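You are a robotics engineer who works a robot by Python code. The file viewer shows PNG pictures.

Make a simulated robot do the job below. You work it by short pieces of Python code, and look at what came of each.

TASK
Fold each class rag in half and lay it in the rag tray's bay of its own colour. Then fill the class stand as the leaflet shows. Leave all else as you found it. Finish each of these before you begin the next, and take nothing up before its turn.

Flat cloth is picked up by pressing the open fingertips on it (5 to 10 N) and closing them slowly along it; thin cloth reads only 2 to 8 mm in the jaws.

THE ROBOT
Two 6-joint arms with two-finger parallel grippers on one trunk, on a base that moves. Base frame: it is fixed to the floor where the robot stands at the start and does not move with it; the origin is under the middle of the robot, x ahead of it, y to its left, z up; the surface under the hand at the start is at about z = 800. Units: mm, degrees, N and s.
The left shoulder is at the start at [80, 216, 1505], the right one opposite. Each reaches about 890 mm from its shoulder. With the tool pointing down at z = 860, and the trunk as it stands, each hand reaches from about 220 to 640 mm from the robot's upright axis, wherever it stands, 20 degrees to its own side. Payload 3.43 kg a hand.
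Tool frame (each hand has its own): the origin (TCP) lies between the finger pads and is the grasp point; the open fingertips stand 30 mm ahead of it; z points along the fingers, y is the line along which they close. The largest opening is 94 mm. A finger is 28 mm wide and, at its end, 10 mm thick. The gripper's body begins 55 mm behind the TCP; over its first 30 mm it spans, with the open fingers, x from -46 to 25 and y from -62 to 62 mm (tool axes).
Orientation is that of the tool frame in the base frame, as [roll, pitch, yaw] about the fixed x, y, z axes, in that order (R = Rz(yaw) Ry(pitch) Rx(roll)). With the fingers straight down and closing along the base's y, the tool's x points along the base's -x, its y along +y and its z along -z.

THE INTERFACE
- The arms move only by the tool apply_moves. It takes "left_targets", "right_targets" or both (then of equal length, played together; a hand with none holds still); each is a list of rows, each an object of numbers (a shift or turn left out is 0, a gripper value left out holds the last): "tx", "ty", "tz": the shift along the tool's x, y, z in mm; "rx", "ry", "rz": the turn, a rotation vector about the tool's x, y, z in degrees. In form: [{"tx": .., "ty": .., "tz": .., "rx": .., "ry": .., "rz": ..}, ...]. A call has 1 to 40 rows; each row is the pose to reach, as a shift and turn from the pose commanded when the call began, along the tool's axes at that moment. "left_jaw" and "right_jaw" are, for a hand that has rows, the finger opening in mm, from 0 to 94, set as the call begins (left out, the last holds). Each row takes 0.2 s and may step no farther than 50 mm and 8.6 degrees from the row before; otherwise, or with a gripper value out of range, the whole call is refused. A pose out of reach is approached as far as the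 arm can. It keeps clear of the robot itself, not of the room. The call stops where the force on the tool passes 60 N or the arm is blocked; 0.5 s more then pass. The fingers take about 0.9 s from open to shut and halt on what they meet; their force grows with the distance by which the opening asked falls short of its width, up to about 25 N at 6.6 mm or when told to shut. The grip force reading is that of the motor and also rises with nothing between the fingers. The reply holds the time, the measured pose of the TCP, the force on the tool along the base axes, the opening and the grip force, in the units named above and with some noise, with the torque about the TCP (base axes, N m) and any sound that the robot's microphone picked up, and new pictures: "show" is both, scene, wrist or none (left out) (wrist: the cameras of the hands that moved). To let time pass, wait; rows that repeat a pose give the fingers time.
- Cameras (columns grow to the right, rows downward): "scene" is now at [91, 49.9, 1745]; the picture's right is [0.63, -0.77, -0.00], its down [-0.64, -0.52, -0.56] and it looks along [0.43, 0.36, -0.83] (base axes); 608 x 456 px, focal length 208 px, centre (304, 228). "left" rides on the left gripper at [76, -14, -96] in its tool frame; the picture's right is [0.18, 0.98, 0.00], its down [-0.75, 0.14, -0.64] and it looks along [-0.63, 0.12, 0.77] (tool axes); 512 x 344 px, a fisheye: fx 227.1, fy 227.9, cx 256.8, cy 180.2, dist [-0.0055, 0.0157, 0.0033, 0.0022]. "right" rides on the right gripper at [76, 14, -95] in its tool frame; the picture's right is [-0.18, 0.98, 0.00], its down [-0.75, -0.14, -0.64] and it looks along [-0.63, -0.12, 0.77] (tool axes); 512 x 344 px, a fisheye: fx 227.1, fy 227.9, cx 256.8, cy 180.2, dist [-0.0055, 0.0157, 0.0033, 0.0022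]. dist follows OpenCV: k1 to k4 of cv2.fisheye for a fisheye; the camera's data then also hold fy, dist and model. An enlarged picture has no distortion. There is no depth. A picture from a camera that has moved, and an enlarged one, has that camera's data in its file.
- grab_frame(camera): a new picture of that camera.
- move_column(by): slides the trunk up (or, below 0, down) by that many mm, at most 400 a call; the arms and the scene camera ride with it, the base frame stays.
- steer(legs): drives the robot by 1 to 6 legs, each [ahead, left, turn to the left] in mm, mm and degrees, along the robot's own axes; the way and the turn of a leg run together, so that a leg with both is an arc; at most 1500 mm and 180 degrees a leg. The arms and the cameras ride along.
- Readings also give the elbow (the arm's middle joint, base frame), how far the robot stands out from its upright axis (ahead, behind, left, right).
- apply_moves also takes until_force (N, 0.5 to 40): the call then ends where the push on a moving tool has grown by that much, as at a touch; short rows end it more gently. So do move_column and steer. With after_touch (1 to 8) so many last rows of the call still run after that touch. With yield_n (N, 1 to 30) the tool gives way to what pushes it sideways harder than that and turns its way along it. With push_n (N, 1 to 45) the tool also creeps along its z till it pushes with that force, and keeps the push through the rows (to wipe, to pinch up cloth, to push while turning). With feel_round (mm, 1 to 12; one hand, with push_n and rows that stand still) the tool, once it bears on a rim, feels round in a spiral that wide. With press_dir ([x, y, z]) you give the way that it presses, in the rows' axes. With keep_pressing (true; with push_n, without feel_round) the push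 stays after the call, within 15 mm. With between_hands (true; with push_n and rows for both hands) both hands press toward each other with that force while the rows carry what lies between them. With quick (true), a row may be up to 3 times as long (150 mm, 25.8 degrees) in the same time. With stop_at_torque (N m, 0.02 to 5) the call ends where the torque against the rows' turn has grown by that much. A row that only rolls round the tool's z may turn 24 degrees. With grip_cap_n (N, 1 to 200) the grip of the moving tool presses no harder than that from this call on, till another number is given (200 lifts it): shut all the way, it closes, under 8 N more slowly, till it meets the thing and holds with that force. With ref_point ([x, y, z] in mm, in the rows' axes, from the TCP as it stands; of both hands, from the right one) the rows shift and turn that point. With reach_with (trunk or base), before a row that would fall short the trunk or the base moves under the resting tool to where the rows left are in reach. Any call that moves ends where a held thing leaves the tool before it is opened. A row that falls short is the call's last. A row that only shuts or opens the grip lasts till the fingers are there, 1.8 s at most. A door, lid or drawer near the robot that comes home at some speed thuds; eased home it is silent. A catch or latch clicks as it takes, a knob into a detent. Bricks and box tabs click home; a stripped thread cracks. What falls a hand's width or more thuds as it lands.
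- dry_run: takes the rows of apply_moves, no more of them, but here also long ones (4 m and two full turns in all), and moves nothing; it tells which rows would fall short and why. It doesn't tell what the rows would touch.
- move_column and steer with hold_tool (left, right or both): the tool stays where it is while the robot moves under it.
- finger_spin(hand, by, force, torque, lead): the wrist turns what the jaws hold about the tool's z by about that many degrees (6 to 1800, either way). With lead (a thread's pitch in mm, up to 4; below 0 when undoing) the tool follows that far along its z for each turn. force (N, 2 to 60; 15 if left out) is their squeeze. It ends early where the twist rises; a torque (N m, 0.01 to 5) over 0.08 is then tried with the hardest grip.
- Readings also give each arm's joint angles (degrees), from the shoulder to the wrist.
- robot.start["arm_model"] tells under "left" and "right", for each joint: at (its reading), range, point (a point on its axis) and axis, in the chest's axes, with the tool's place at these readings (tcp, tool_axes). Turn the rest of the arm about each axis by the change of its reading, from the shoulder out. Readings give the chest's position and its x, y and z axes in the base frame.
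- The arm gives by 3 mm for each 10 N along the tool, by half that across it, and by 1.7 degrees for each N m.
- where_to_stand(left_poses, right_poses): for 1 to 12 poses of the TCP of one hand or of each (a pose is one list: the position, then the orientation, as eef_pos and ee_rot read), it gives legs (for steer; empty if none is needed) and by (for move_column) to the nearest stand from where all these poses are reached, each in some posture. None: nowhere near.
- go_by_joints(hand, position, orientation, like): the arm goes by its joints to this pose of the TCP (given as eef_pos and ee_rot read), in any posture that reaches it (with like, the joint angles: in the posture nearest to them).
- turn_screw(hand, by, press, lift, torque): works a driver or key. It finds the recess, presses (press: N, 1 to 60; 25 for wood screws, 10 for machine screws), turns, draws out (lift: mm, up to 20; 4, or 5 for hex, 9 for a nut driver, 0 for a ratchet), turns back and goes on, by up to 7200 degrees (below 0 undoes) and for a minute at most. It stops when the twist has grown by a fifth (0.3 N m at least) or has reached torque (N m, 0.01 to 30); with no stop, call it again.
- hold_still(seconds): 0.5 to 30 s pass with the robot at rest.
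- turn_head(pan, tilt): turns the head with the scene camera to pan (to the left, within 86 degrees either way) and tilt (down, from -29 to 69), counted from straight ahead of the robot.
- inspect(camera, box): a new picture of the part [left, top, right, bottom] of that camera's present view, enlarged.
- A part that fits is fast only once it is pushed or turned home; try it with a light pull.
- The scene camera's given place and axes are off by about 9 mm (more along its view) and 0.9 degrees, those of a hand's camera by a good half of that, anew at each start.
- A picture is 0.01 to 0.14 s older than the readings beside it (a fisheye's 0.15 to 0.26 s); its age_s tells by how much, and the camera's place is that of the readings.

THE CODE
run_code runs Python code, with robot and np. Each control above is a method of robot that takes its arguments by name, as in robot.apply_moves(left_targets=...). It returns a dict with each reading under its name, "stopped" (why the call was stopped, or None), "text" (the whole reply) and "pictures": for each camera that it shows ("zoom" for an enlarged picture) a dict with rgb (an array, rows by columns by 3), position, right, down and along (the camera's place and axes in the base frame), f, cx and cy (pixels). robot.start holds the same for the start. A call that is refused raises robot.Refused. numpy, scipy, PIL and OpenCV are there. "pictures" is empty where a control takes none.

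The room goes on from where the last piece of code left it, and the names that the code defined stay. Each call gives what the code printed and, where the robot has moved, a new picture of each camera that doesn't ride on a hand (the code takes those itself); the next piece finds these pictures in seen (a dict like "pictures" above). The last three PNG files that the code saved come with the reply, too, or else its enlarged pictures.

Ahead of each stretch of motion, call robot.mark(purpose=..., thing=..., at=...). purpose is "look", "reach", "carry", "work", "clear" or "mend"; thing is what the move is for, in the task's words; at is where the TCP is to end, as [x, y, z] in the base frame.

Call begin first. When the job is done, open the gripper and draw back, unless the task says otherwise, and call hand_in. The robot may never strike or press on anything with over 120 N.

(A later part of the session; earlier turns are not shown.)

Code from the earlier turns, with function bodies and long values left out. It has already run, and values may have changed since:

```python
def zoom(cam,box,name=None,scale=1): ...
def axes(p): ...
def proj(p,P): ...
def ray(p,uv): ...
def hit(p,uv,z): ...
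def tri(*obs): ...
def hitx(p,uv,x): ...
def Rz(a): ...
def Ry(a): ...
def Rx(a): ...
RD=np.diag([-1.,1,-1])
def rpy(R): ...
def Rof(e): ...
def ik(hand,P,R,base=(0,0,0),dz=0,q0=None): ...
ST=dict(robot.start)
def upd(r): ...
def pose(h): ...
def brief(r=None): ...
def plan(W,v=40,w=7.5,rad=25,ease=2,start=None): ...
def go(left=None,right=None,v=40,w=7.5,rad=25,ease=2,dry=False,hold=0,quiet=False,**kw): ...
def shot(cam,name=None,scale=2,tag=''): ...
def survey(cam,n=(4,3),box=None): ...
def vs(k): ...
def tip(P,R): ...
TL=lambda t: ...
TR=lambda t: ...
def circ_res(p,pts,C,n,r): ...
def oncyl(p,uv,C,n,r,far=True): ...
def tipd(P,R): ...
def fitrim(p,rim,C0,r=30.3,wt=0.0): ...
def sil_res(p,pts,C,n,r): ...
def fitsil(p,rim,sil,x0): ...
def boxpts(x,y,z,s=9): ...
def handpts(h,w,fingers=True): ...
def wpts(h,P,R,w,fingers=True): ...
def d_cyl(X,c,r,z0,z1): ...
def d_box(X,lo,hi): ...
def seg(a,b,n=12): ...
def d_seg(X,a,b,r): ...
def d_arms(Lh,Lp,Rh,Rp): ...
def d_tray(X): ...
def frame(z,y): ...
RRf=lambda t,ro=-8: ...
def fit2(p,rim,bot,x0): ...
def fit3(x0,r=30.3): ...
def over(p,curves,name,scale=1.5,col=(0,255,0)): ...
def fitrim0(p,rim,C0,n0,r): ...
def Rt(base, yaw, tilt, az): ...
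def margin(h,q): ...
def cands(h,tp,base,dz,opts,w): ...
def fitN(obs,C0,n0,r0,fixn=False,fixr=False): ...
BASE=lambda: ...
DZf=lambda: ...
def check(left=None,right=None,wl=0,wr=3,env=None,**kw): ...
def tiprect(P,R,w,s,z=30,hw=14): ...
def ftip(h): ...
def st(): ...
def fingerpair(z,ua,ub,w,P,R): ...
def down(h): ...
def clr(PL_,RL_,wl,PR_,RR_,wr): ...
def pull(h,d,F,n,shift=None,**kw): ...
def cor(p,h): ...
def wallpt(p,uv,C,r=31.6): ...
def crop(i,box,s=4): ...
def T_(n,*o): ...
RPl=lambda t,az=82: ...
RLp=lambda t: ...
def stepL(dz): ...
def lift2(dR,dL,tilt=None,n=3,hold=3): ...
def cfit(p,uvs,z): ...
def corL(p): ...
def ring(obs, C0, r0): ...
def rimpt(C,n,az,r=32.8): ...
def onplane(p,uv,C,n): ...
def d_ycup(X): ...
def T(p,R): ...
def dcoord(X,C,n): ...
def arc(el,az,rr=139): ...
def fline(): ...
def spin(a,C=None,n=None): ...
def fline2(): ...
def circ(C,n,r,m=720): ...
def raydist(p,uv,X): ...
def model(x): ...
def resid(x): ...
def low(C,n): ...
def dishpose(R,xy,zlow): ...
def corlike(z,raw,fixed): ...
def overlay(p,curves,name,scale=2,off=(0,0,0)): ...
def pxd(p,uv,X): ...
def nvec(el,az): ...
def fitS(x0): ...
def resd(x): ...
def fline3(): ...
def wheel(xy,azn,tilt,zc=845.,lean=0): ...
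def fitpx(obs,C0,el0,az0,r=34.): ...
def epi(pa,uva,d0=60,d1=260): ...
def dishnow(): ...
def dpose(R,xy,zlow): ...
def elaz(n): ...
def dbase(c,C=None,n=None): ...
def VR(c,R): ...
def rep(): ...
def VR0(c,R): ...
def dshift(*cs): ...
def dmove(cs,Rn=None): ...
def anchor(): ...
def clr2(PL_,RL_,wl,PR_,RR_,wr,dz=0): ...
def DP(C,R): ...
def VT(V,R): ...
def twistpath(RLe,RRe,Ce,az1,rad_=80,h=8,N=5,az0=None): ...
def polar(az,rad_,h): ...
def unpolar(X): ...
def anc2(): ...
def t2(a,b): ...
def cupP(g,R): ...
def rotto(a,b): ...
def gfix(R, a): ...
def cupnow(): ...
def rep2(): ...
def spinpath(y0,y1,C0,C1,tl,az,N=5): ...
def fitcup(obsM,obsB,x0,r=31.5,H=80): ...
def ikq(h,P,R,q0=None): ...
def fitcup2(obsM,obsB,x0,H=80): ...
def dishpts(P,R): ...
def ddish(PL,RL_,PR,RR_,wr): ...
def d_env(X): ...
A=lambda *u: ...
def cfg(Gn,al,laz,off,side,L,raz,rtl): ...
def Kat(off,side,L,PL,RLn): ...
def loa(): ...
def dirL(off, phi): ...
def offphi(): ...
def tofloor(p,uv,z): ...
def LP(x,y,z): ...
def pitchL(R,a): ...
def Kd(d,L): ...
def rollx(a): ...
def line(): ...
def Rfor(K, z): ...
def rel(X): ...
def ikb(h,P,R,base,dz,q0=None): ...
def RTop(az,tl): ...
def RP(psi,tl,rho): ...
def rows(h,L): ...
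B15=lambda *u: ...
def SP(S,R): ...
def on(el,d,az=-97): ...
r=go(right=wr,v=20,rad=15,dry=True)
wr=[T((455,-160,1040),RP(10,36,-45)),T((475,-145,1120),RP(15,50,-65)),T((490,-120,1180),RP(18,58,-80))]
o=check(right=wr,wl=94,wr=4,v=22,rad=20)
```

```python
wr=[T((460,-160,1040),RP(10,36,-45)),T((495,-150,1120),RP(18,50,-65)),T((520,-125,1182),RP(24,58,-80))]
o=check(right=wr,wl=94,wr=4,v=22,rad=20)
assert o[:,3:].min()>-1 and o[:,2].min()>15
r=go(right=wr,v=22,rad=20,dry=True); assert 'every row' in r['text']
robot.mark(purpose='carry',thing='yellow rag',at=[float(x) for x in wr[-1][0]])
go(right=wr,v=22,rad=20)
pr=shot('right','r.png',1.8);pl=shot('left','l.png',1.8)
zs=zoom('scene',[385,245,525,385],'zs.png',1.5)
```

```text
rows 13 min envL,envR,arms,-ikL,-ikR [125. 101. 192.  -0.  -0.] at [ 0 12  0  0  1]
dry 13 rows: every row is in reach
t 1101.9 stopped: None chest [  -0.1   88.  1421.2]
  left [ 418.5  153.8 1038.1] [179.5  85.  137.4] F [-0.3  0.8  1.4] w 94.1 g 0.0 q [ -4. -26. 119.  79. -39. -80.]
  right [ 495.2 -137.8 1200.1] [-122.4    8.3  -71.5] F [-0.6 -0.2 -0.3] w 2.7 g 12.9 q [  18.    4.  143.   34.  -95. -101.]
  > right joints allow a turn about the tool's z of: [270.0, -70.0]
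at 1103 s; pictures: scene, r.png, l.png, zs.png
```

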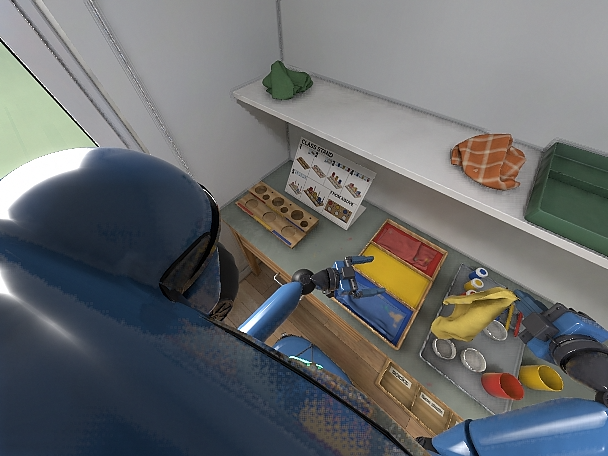

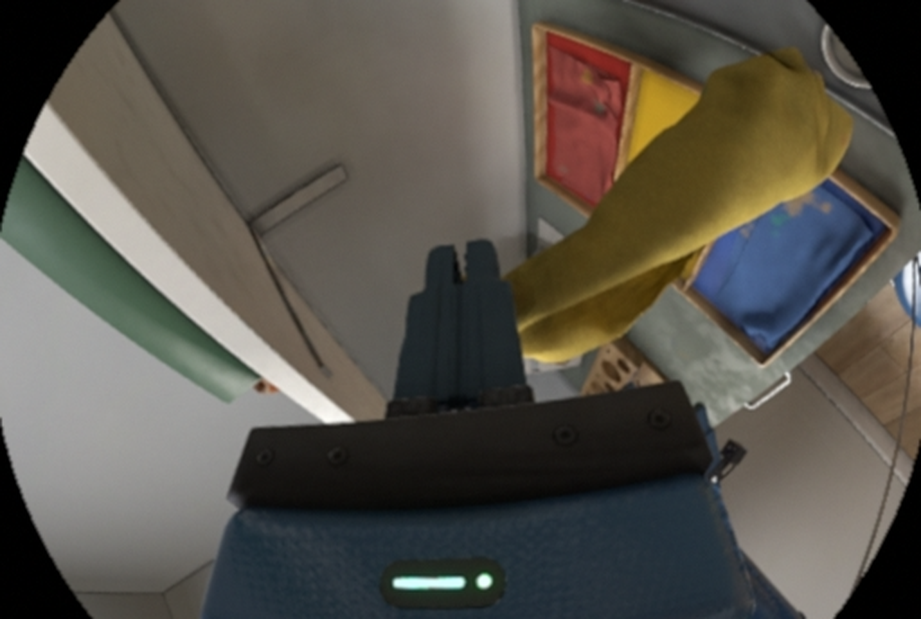

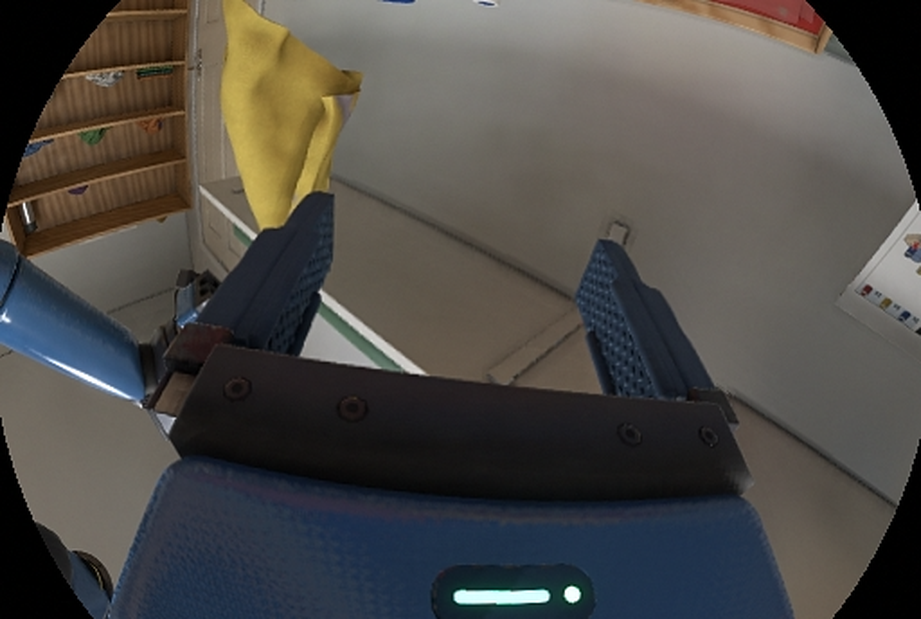

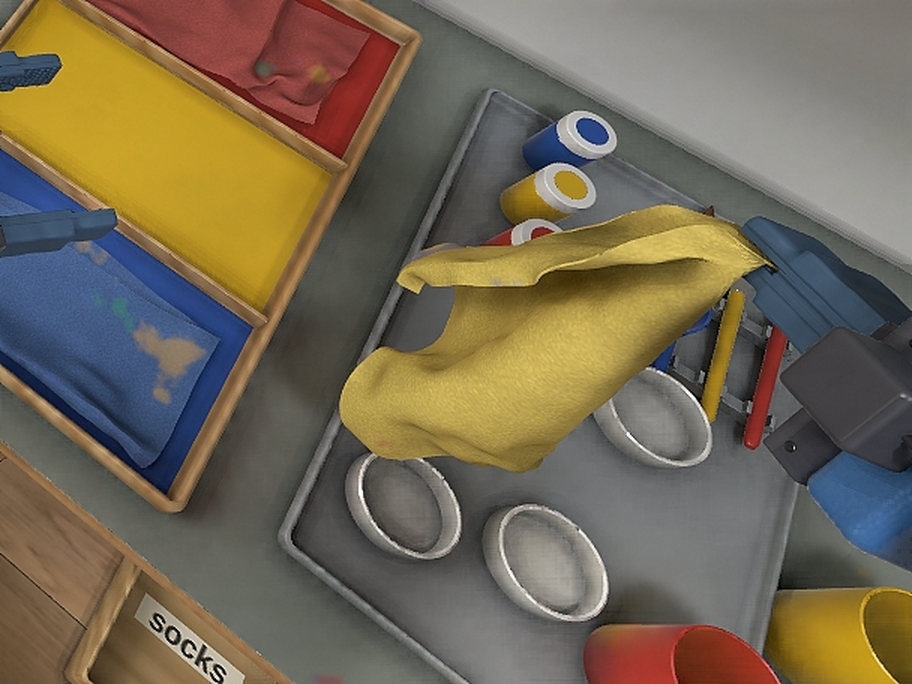

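```python
zl=zoom('left',[90,0,230,140],'zl.png',1.5); zlc=cor(zl,'left')
zr=zoom('right',[270,10,490,220],'zr.png',1.5); zrc=cor(zr,'right')
zs=zoom('scene',[420,275,530,350],'zs.png',1.5)
```

```text
at 1106 s; pictures: zl.png, zr.png, zs.png
```

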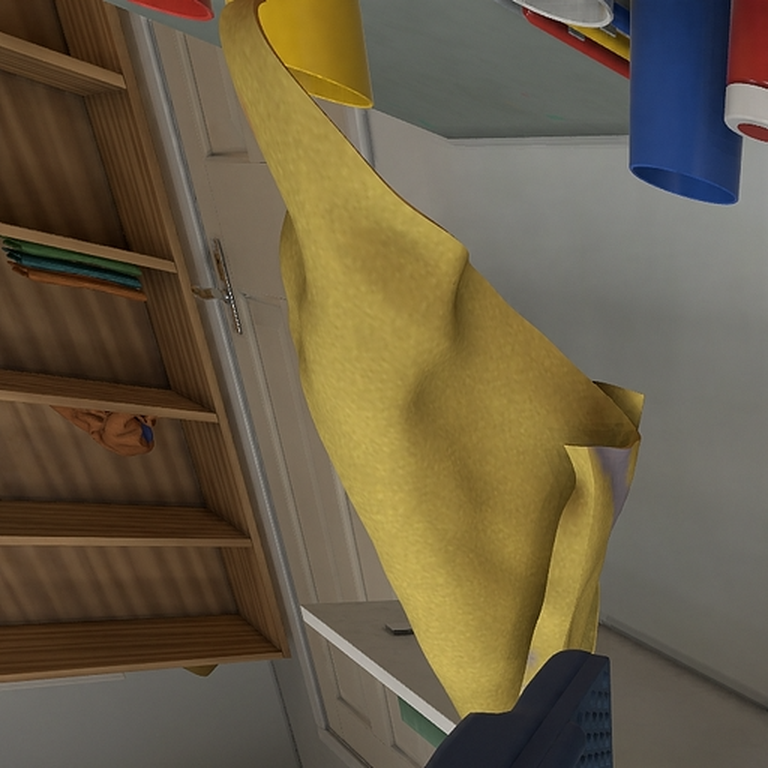

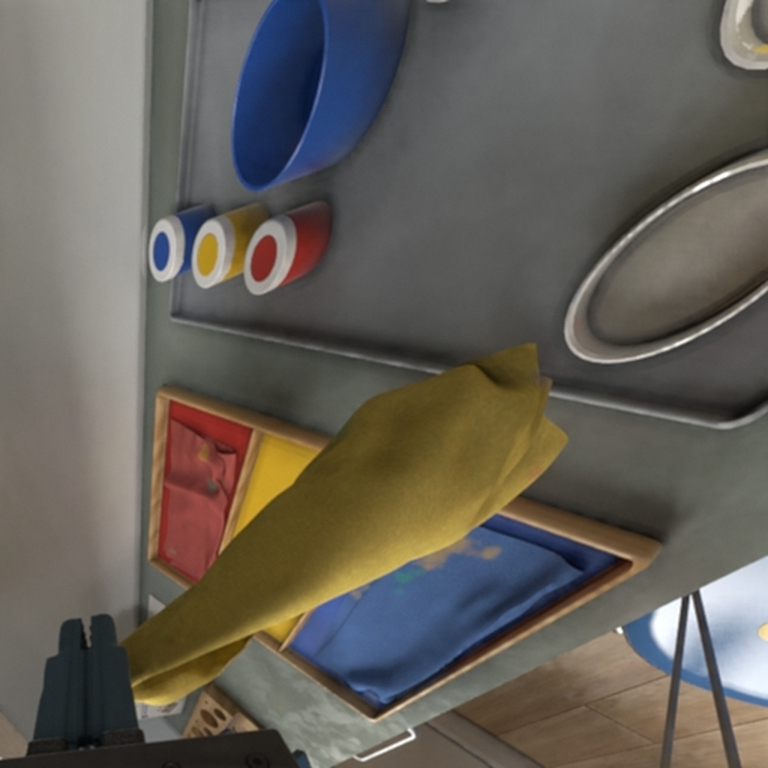

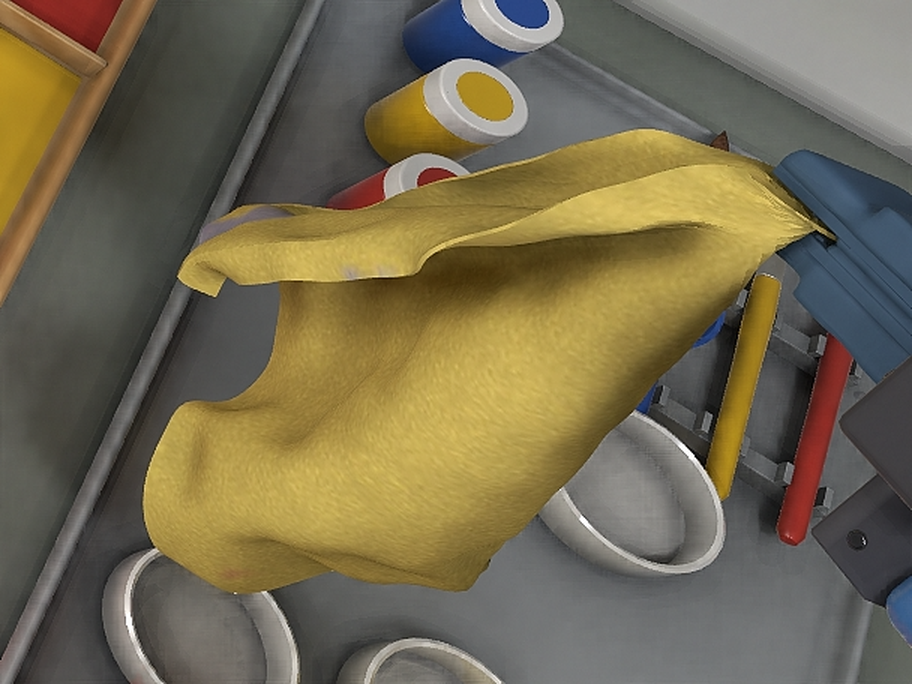

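```python
P,R=pose('right'); ap=ftip('right')-R[:,2]*8
h_=hit(zs,B15(805,215),ap[2]); print(ap,h_,ap-h_)
zsc=dict(zs); zsc['position']=np.array(zs['position'])+np.array([8,22,0])
print('A',tri((zlc,B15(566,445)),(zsc,B15(216,297))))
print('N',tri((zlc,B15(640,438)),(zsc,B15(180,275))))
print('N2',tri((zlc,B15(643,393)),(zsc,B15(250,206))))
print('bot',tri((zlc,B15(235,0)),(zsc,B15(150,520))))
print('C',tri((zlc,B15(287,210)),(zsc,B15(490,565))),tri((zrc,B15(534,344)),(zsc,B15(490,565))))
```

```text
[ 512.3 -130.3 1188.4] [ 498.9 -143.3 1188.4] [13.3 13.   0. ]
A (array([ 498.8,  -69. , 1004.1]), [4.482023136287604, 4.482023136287529])
N (array([511.5, -54.8, 994.7]), [12.871451830861892, 12.871451830861936])
N2 (array([546.2, -76.7, 985.7]), [2.2144413065953237, 2.214441306595347])
bot (array([ 440.8, -110.4,  918.4]), [4.52864703532735, 4.528647035327145])
C (array([ 478.5, -196.9,  956.7]), [12.192188240829347, 12.192188240829362]) (array([ 477.7, -183.6,  981.5]), [0.3187240939440022, 0.3187240939438102])
at 1106 s; pictures: none, as the robot has not moved
```

```python
zs2=zoom('scene',[490,278,528,316],'zs.png',1.5)
zr2=zoom('right',[230,120,330,220],'zr.png',1.5)
```

```text
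at 1108 s; pictures: zs.png, zr.png
```

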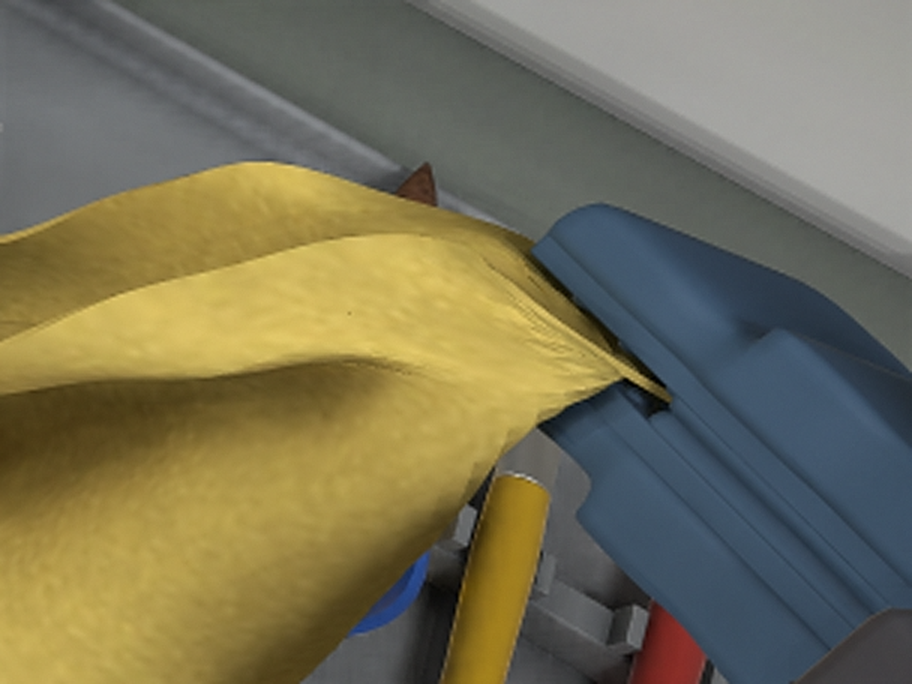

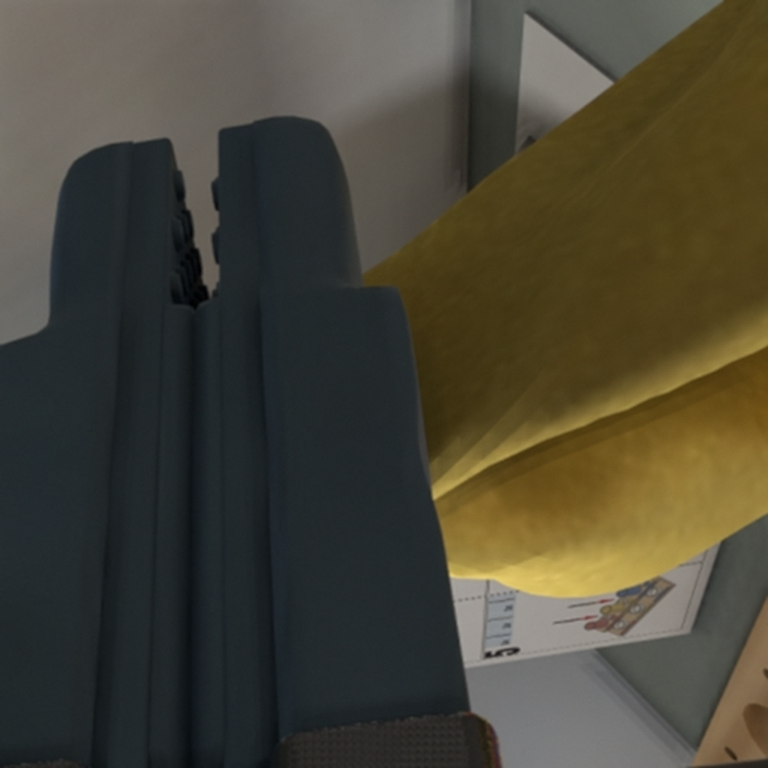

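```python
wr=[T((530,-50,1185),RP(8,58,-85)),T((530,20,1185),RP(-12,58,-90))]
wl=[T((442,122,1020),RP(-26,83,0)),T((448,100,1004),RP(-8,82,0))]
o=check(left=wl,right=wr,wl=60,wr=4,v=18,rad=20)
assert o[:,3:].min()>-1 and o[:,2].min()>15 and o[:,:2].min()>15
r=go(left=wl,right=wr,v=18,rad=20,dry=True); assert 'every row' in r['text']
robot.mark(purpose='reach',thing='yellow rag corner',at=[float(x) for x in wl[-1][0]])
go(left=wl,right=wr,v=18,rad=20,left_jaw=44,ease=3)
pl=shot('left','l.png',1.8)
zs=zoom('scene',[370,220,490,330],'zs.png',1.5)
```

```text
rows 11 min envL,envR,arms,-ikL,-ikR [103.  92.  94.  -0.  -0.] at [10 10 10  6  7]
dry 11 rows: left hand would fall short: row 6, 7, 8, 9, 10, 11 (row 6: the arm can't take that pose from this posture; short by 6.0 mm and 3.0 degrees; another posture of the arm reaches the last pose; with reach_with the robot looks for a place from which the rows are in reach)
Traceback (most recent call last):
  File "code593", line 5, in <module>
    r=go(left=wl,right=wr,v=18,rad=20,dry=True); assert 'every row' in r['text']
                                                        ^^^^^^^^^^^^^^^^^^^^^^^^
AssertionError
at 1109 s; pictures: scene
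```

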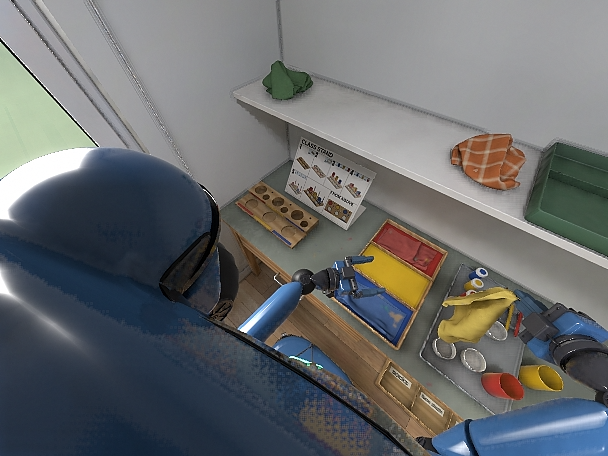

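```python
wl=[T((448,122,1018),RP(-30,68,0)),T((455,100,1012),RP(-8,64,0))]
o=check(left=wl,right=wr,wl=60,wr=4,v=18,rad=20)
pl_=plan({'left':wl,'right':wr},v=18,rad=20); q=np.array(ST['left_joint angles'])
for P_,R_ in pl_['left']:
    q,e,_=ik('left',P_,R_,base=BASE(),dz=DZf(),q0=q); print(q.round(),end=' ')
assert o[:,3:].min()>-1 and o[:,2].min()>15 and o[:,:2].min()>15
r=go(left=wl,right=wr,v=18,rad=20,dry=True); assert 'every row' in r['text']
robot.mark(purpose='reach',thing='yellow rag corner',at=[float(x) for x in wl[-1][0]])
go(left=wl,right=wr,v=18,rad=20,left_jaw=44,ease=3)
pl=shot('left','l.png',1.8)
zs=zoom('scene',[370,220,490,330],'zs.png',1.5)
```

```text
rows 11 min envL,envR,arms,-ikL,-ikR [127.  92.  55.  -0.  -0.] at [ 0 10 10  1  7]
[ -6. -27.   0. 120.  76. -37. -77.] [ -8. -27.   0. 121.  68. -34. -69.] [-12. -27.   0. 123.  54. -31. -55.] [-16. -27.   0. 125.  38. -30. -39.] [-20. -26.   0. 126.  22. -32. -23.] [-25. -26.   0. 127.   6. -34.  -6.] [-31. -24.   0. 127. -12. -37.  13.] [-37. -23.   0. 126. -26. -42.  28.] [-42. -20.   0. 125. -35. -49.  38.] [-45. -19.   0. 124. -40. -53.  44.] [-47. -18.   0. 123. -42. -56.  46.] dry 11 rows: every row is in reach
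t 1111.5 stopped: None chest [  -0.1   88.3 1421.2]
  left [ 429.   104.2 1025.7] [180.   63.9 172.2] F [ 0.  -0.3 -0.5] w 44.5 g 0.0 q [-47. -18. 123. -42. -56.  46.]
  right [ 504.3   27.7 1200.7] [-121.9    0.3 -102.1] F [-0.1  0.  -0.2] w 2.7 g 13.4 q [-36.  10. 134. -40. -96. -63.]
  > left joints allow a turn about the tool's z of: [210.0, -120.0]
  > right joints allow a turn about the tool's z of: [230.0, -100.0]
at 1112 s; pictures: scene, l.png, zs.png
```

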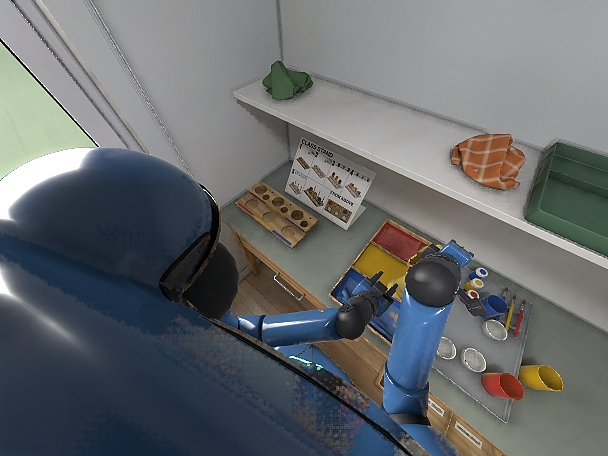

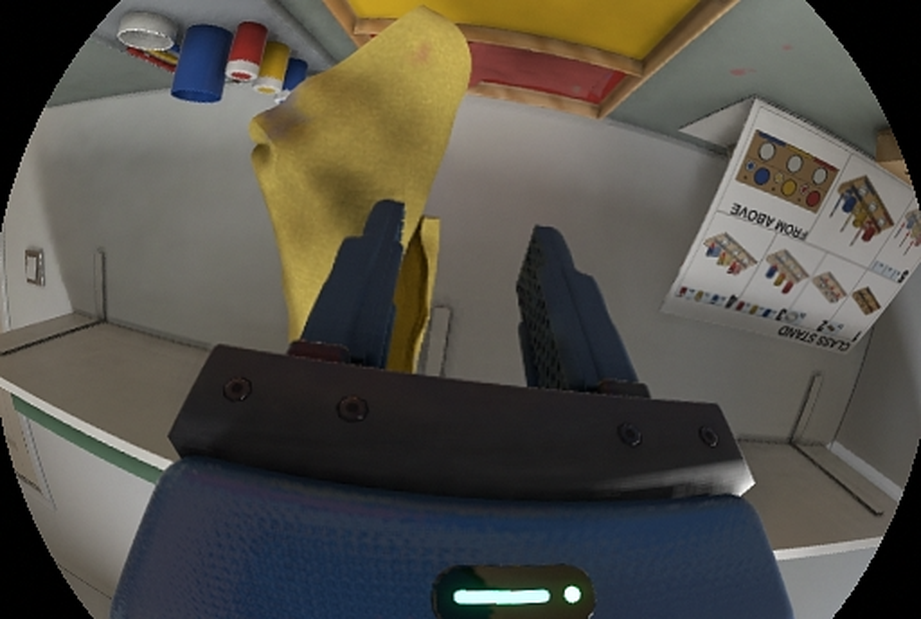

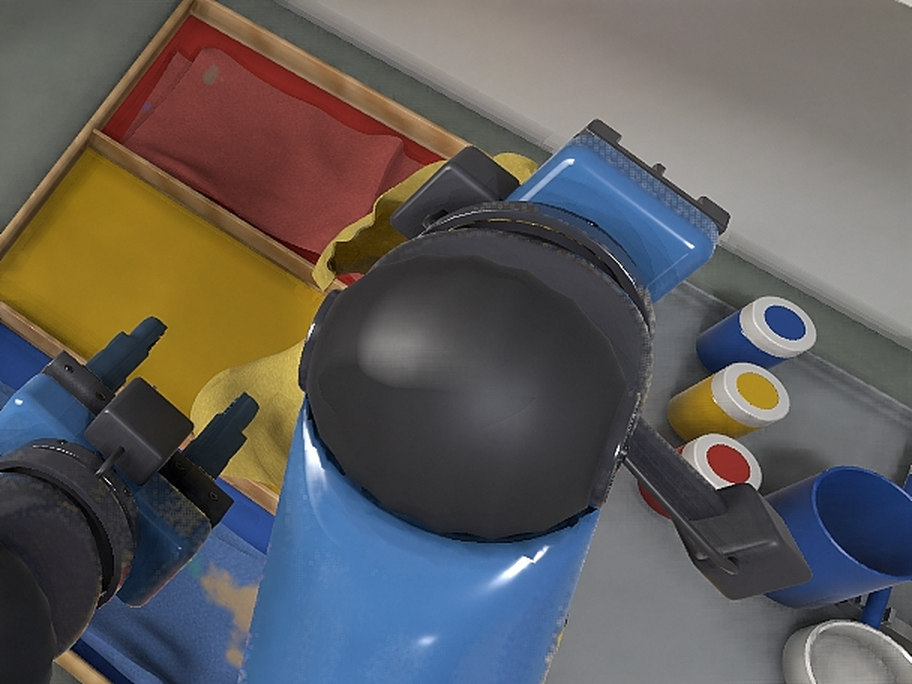

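```python
zl=zoom('left',[180,80,300,200],'zl.png',1.5); zlc=cor(zl,'left')
pr=shot('right','r.png',1.8)
zs=zoom('scene',[395,245,440,290],'zs.png',1.5)
```

```text
at 1115 s; pictures: zl.png, r.png, zs.png
```

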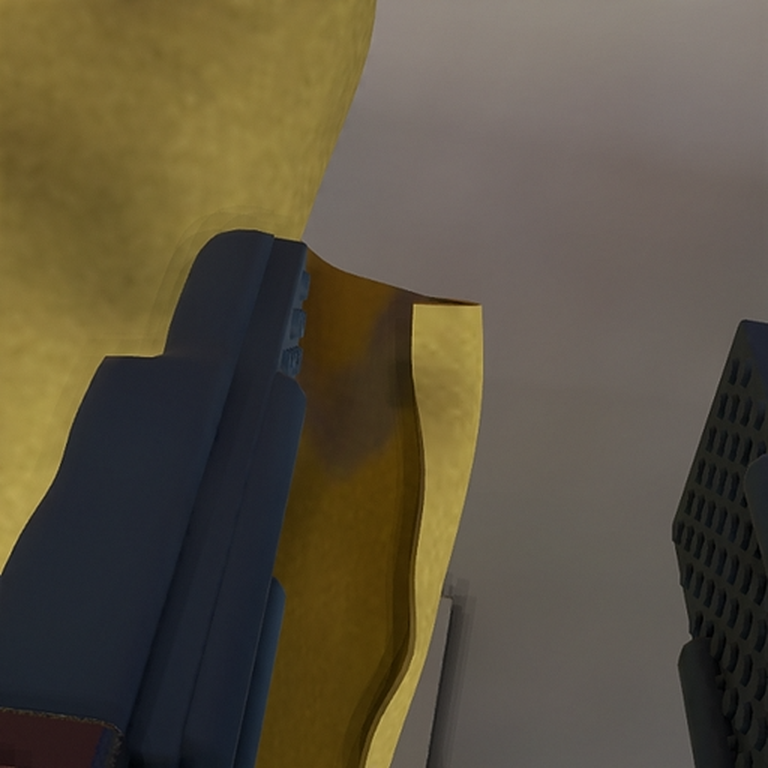

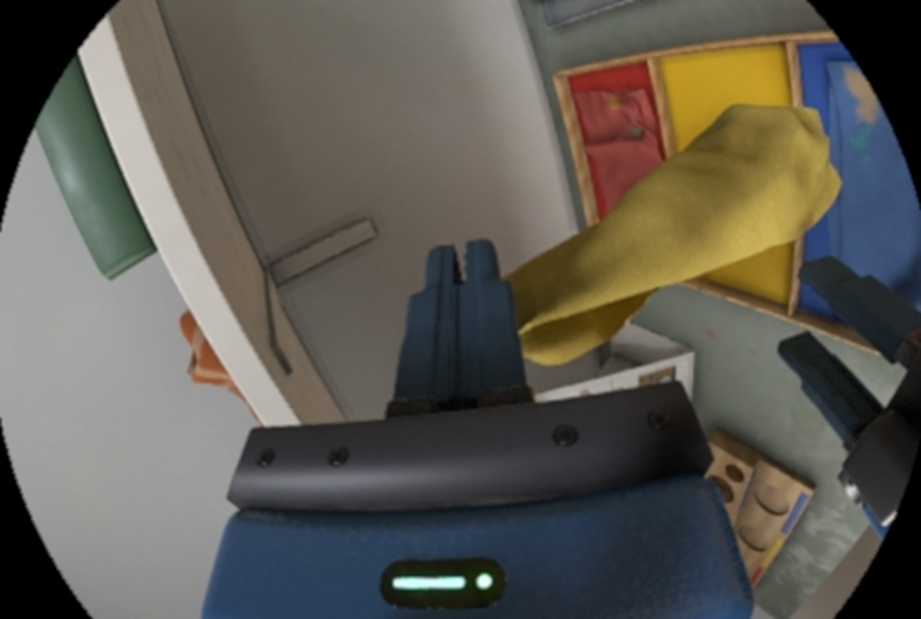

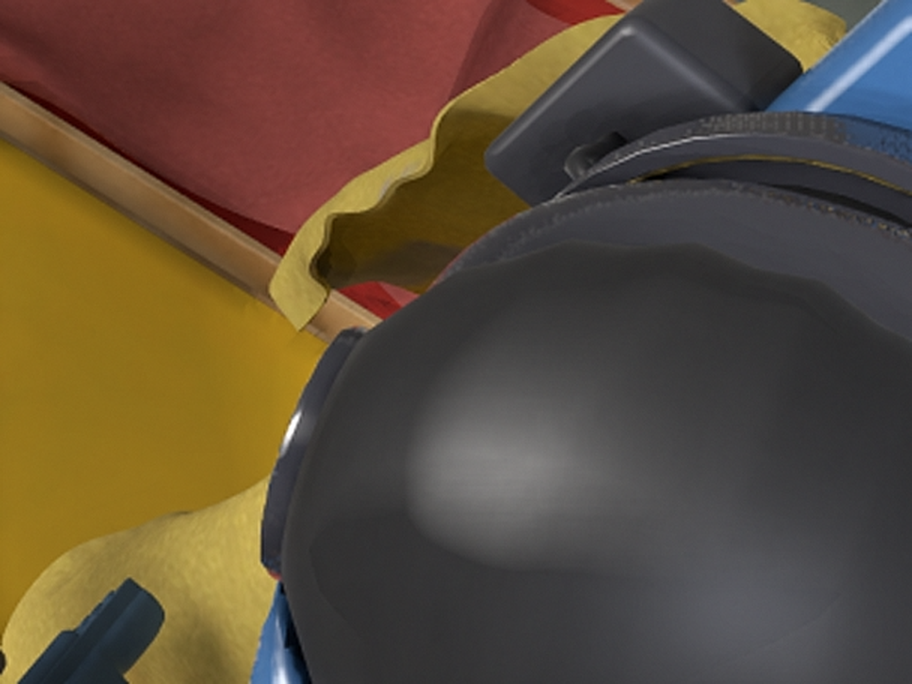

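```python
P,R=pose('left'); tp=ftip('left')-R[:,1]*(22+5)-R[:,0]*13
h_=hit(zs,B15(148,597),tp[2]); print(tp,h_,tp-h_)
zsc=dict(zs); zsc['position']=np.array(zs['position'])+np.r_[(tp-h_)[:2],0]
XA,e=tri((zlc,B15(413,305)),(zsc,B15(299,329))); print('A',XA,e,R.T@(XA-P))
print('N',tri((zlc,B15(481,304)),(zsc,B15(270,288))))
print('N2',tri((zlc,B15(345,270)),(zsc,B15(415,290))))
print('up',tri((zlc,B15(412,365)),(zsc,B15(329,290))))
zl_a=zlc
```

```text
[ 457.7   73.  1024.2] [ 446.1   55.3 1024.2] [11.6 17.7  0. ]
A [ 548.7   75.3 1002.4] [3.679291827677642, 3.6792918276776274] [-33.  -12.4 120.3]
N (array([ 555.2,   85.5, 1000.3]), [4.841681876796343, 4.84168187679638])
N2 (array([578. ,  58. , 997.7]), [3.248601385474804, 3.248601385474837])
up (array([ 554.7,   75.7, 1012.9]), [3.945464077582848, 3.9454640775828023])
at 1115 s; pictures: none, as the robot has not moved
```

```python
Ra=RP(-22,66,0); Am=XA+Ra[:,1]*5
wl=[T(Am-Ra[:,2]*24+np.array([0,0,-3.]),Ra)]
o=check(left=wl,wl=38,wr=4,v=20)
assert o[:,3:].min()>-1 and o[:,2].min()>15 and o[:,:2].min()>15
r=go(left=wl,v=20,dry=True); assert 'every row' in r['text']
robot.mark(purpose='reach',thing='yellow rag corner',at=[float(x) for x in wl[-1][0]])
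go(left=wl,v=20,left_jaw=38)
zl=zoom('left',[190,90,330,230],'zl.png',1.5); zlc=cor(zl,'left')
print(np.array(proj(zlc,XA))*1.5)
zs=zoom('scene',[385,240,440,295],'zs.png',1.5)
```

```text
rows 6 min envL,envR,arms,-ikL,-ikR [142.  93.  56.  -0.  -0.] at [5 0 0 3 0]
dry 6 rows: every row is in reach
t 1117.3 stopped: None chest [  -0.    88.1 1421.2]
  left [ 504.5   99.  1022.2] [179.8  66.  157.8] F [0.1 0.5 0.2] w 38.4 g 0.2 q [-29. -10. 115.  -9. -39.   9.]
  right [ 504.4   27.2 1200.6] [-122.     0.4 -102.1] F [ 1.2 -0.2 -0.6] w 2.7 g 13.6 q [-36.  10. 134. -40. -96. -63.]
  > left joints allow a turn about the tool's z of: [180.0, -160.0]
[332.2 231. ]
at 1118 s; pictures: scene, zl.png, zs.png
```

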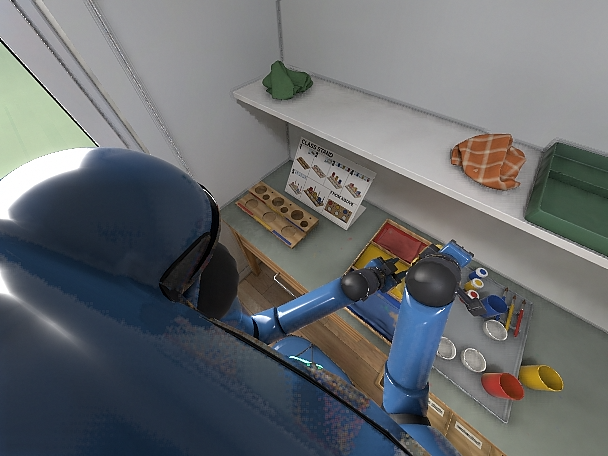

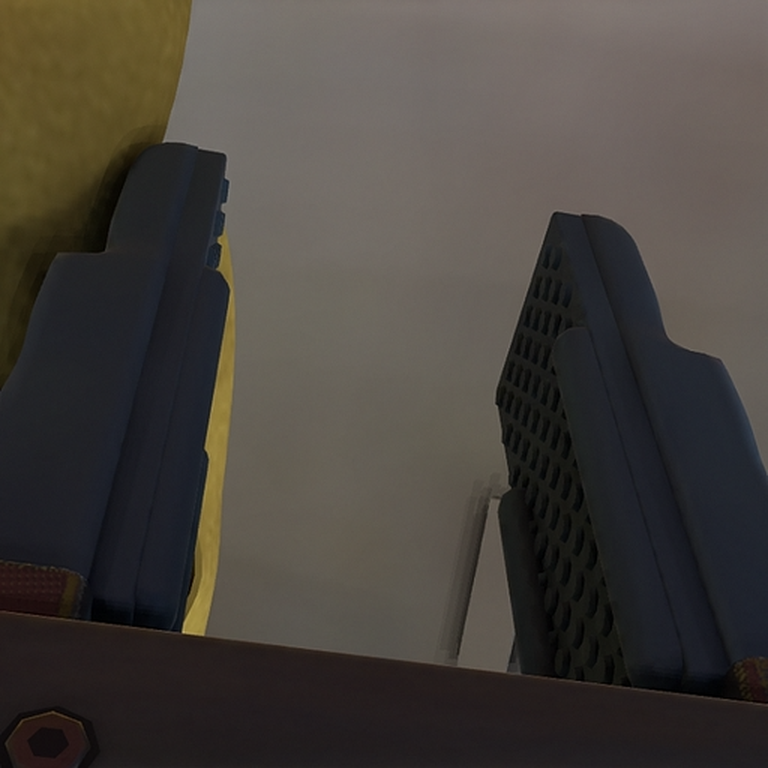

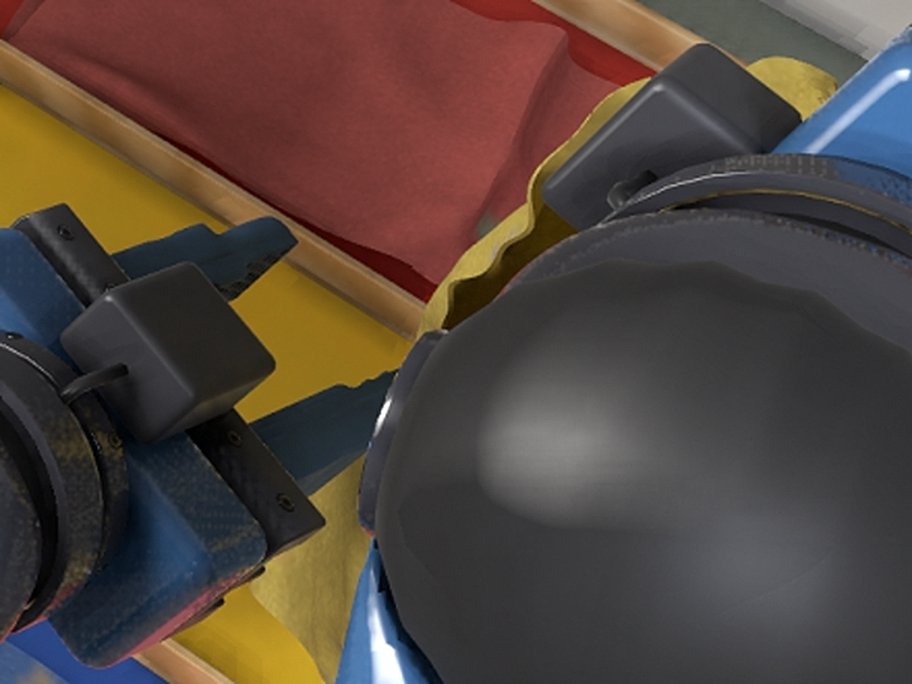

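```python
pl=shot('left','l.png',1.8)
pr=shot('right','r.png',1.8)
zr=zoom('right',[340,40,490,200],'zr.png',1.5)
```

```text
at 1119 s; pictures: l.png, r.png, zr.png
```

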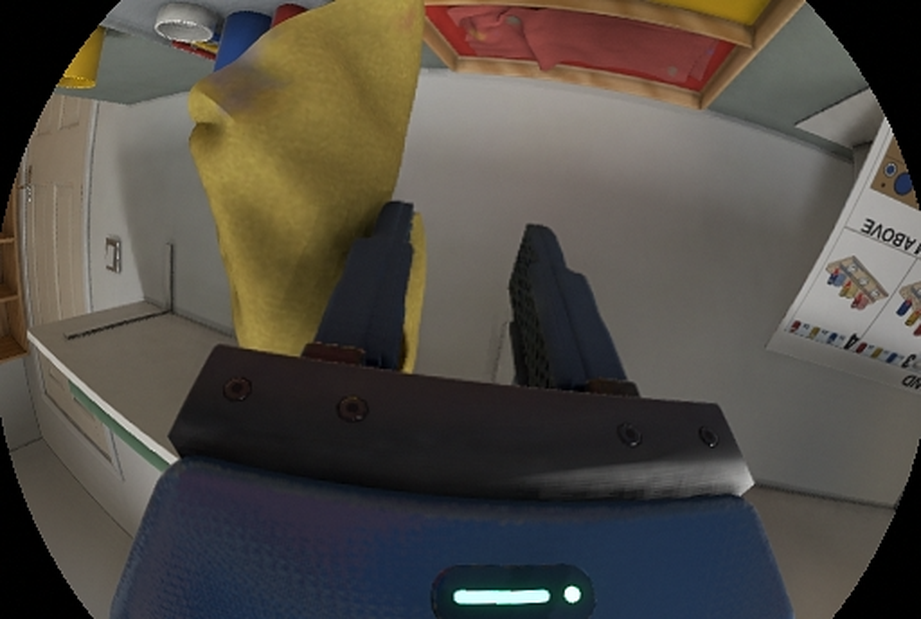

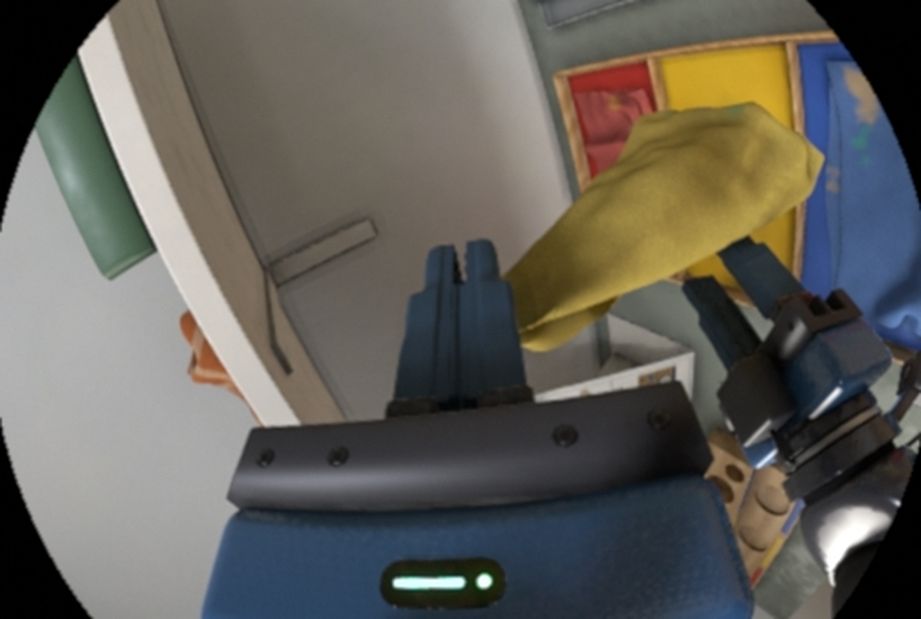

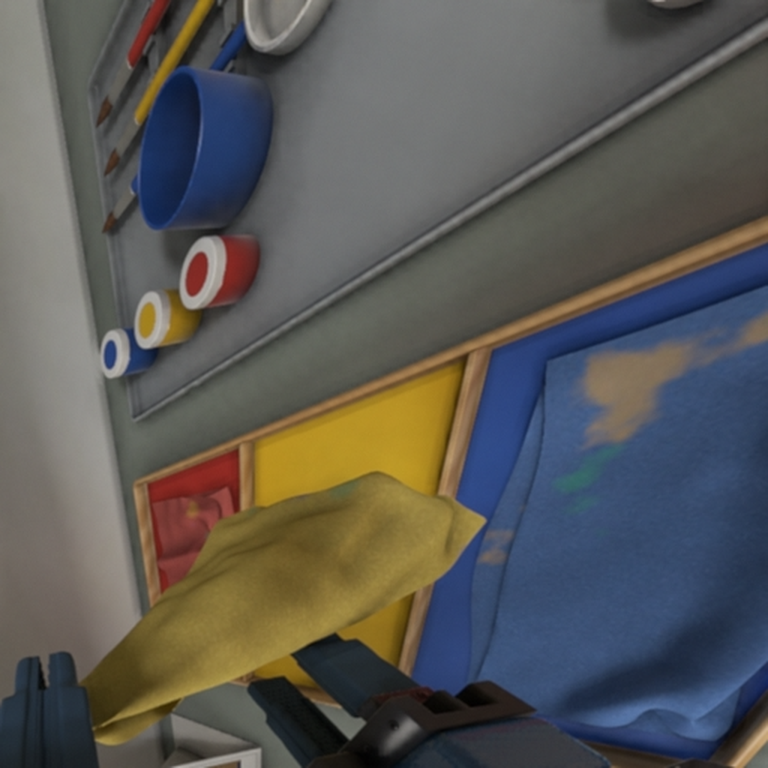

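```python
Ra=RP(-52,68,0); Am=XA+Ra[:,1]*7
wl=[T((518,106,1012),RP(-36,67,0)),T(Am-Ra[:,2]*30+np.array([0,0,-3.]),Ra)]
o=check(left=wl,wl=30,wr=4,v=15,rad=10)
assert o[:,3:].min()>-1 and o[:,2].min()>15 and o[:,:2].min()>15
r=go(left=wl,v=15,rad=10,dry=True); assert 'every row' in r['text']
robot.mark(purpose='mend',thing='yellow rag corner',at=[float(x) for x in wl[-1][0]])
go(left=wl,v=15,rad=10,left_jaw=30)
zl=zoom('left',[190,90,330,230],'zl.png',1.5); zlc=cor(zl,'left')
print(np.array(proj(zlc,XA))*1.5)
zs=zoom('scene',[385,240,440,295],'zs.png',1.5)
```

```text
rows 6 min envL,envR,arms,-ikL,-ikR [139.  93.  83.  -0.  -0.] at [5 0 0 4 0]
dry 6 rows: every row is in reach
t 1120.7 stopped: None chest [  -0.3   88.3 1421.2]
  left [ 518.7  121.9 1019.8] [-179.8   68.   128.1] F [ 0.3  0.1 -0.3] w 30.4 g 0.1 q [ -6.  -5. 108.  52. -58. -56.]
  right [ 504.1   27.4 1200.7] [-122.     0.3 -102. ] F [ 0.3 -0.6  0. ] w 2.7 g 13.7 q [-36.  10. 134. -40. -96. -63.]
  > left joints allow a turn about the tool's z of: [110.0, -230.0]
[335.  219.9]
at 1121 s; pictures: scene, zl.png, zs.png
```

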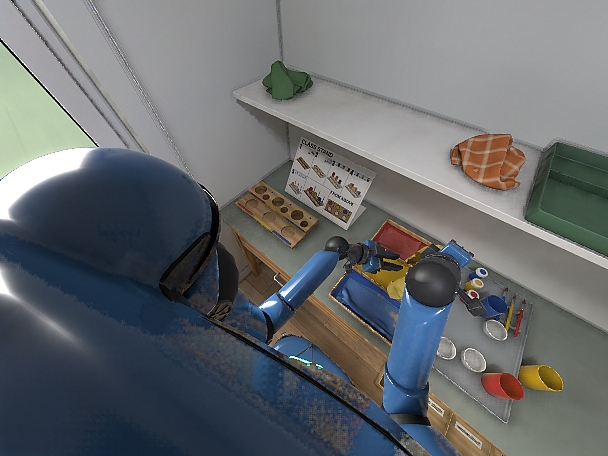

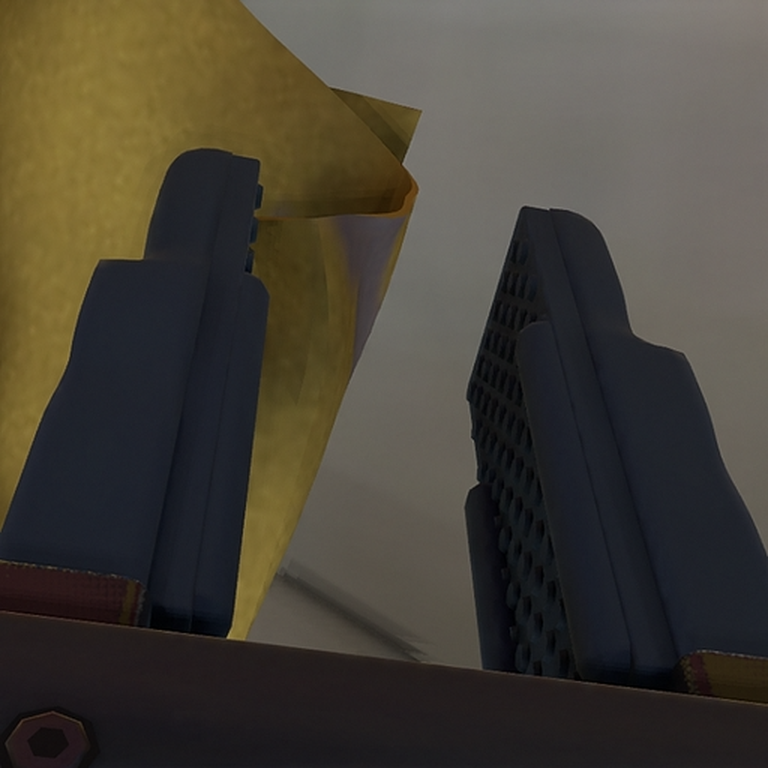

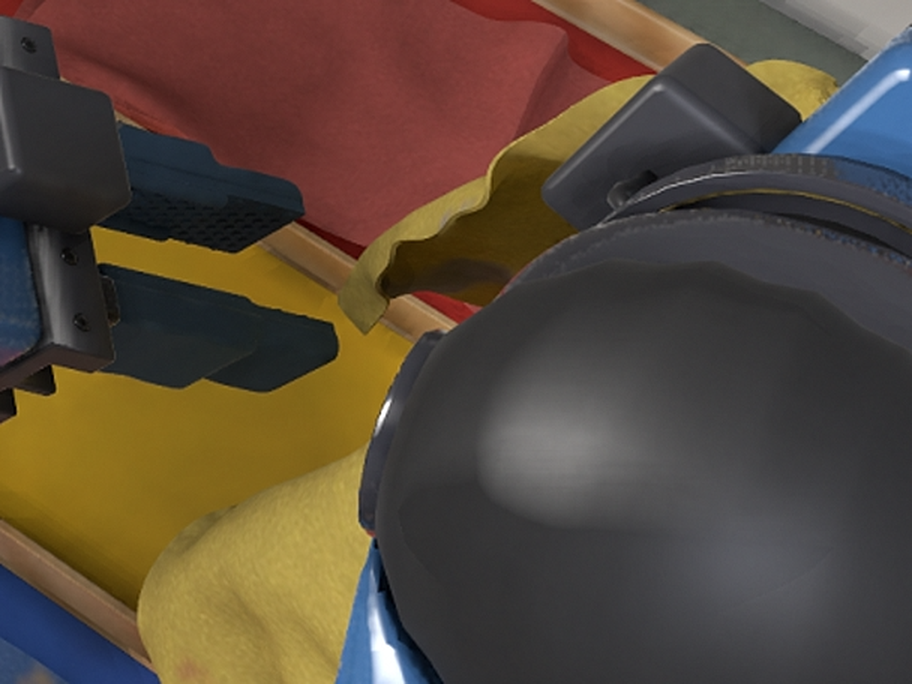

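```python
P,R=pose('left')
tp=ftip('left')-R[:,1]*(15+5)-R[:,0]*13
h_=hit(zs,B15(335,343),tp[2]); print(tp-h_)
tp2=ftip('left')+R[:,1]*(15+5)-R[:,0]*13
h2=hit(zs,B15(300,200),tp2[2]); print(tp2-h2)
zsc=dict(zs); zsc['position']=np.array(zs['position'])+np.r_[((tp-h_+tp2-h2)/2)[:2],0]
for nm,a,b,c in (('A',(413,305),(250,220),(366,332)),('curl',(481,304),(322,220),(338,298))):
    X1,e1=tri((zl_a,B15(*a)),(zlc,B15(*b))); X2,e2=tri((zsc,B15(*c)),(zlc,B15(*b))); X3,e3=tri((zsc,B15(*c)),(zl_a,B15(*a)))
    print(nm,X1,np.round(e1,1),R.T@(X1-P),'|',X2,np.round(e2,1),R.T@(X2-P),'|',X3,np.round(e3,1),R.T@(X3-P))
print('pleat',R.T@(tri((zsc,B15(490,303)),(zlc,B15(400,212)))[0]-P))
zl2=zoom('left',[190,90,330,230],'zl.png',1.5)
```

```text
[10.8 17.8  0. ]
[ 9.  16.7  0. ]
A [ 529.    81.3 1002.7] [0.3 0.3] [  1.5 -16.8  42. ] | [ 537.6   74.8 1005.2] [3.1 3.1] [ -4.7 -14.   50.7] | [ 542.8   77.9 1002.3] [1.8 1.8] [-2.4 -8.  52.5]
curl [ 532.    91.9 1000.7] [0.3 0.3] [ 5.8 -7.9 36.7] | [ 542.9   84.4 1003.4] [3.7 3.7] [-1.5 -3.9 47.4] | [ 548.6   88.5 1000.2] [2.3 2.3] [ 1.4  3.1 48.9]
pleat [-15.1   4.9  89.2]
at 1123 s; pictures: zl.png
```

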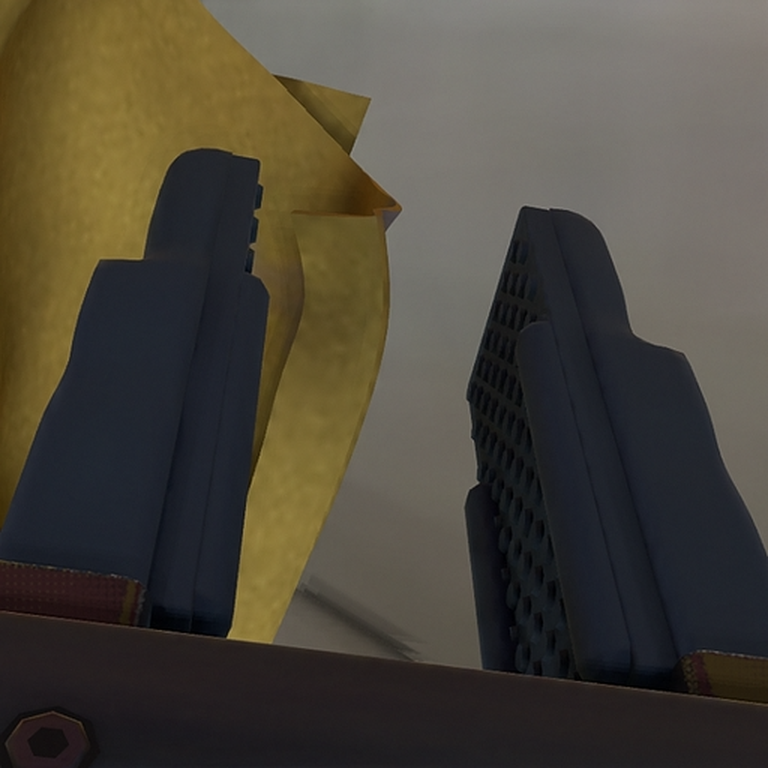

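```python
zl=zoom('left',[190,90,330,230],'zl.png',1.5); zlc=cor(zl,'left')
zs=zoom('scene',[385,240,440,295],'zs.png',1.5)
for nm,a,b in (('A',(413,305),(292,211)),('curl',(481,304),(383,213))):
    X1,e1=tri((zl_a,B15(*a)),(zlc,B15(*b))); print(nm,X1,np.round(e1,1),R.T@(X1-P))
```

```text
A [ 536.9   80.3 1001.7] [0.6 0.6] [  0.3 -11.2  47.6]
curl [543.3  91.1 999.7] [0.5 0.5] [ 3.9  0.5 44.1]
at 1126 s; pictures: zl.png, zs.png
```

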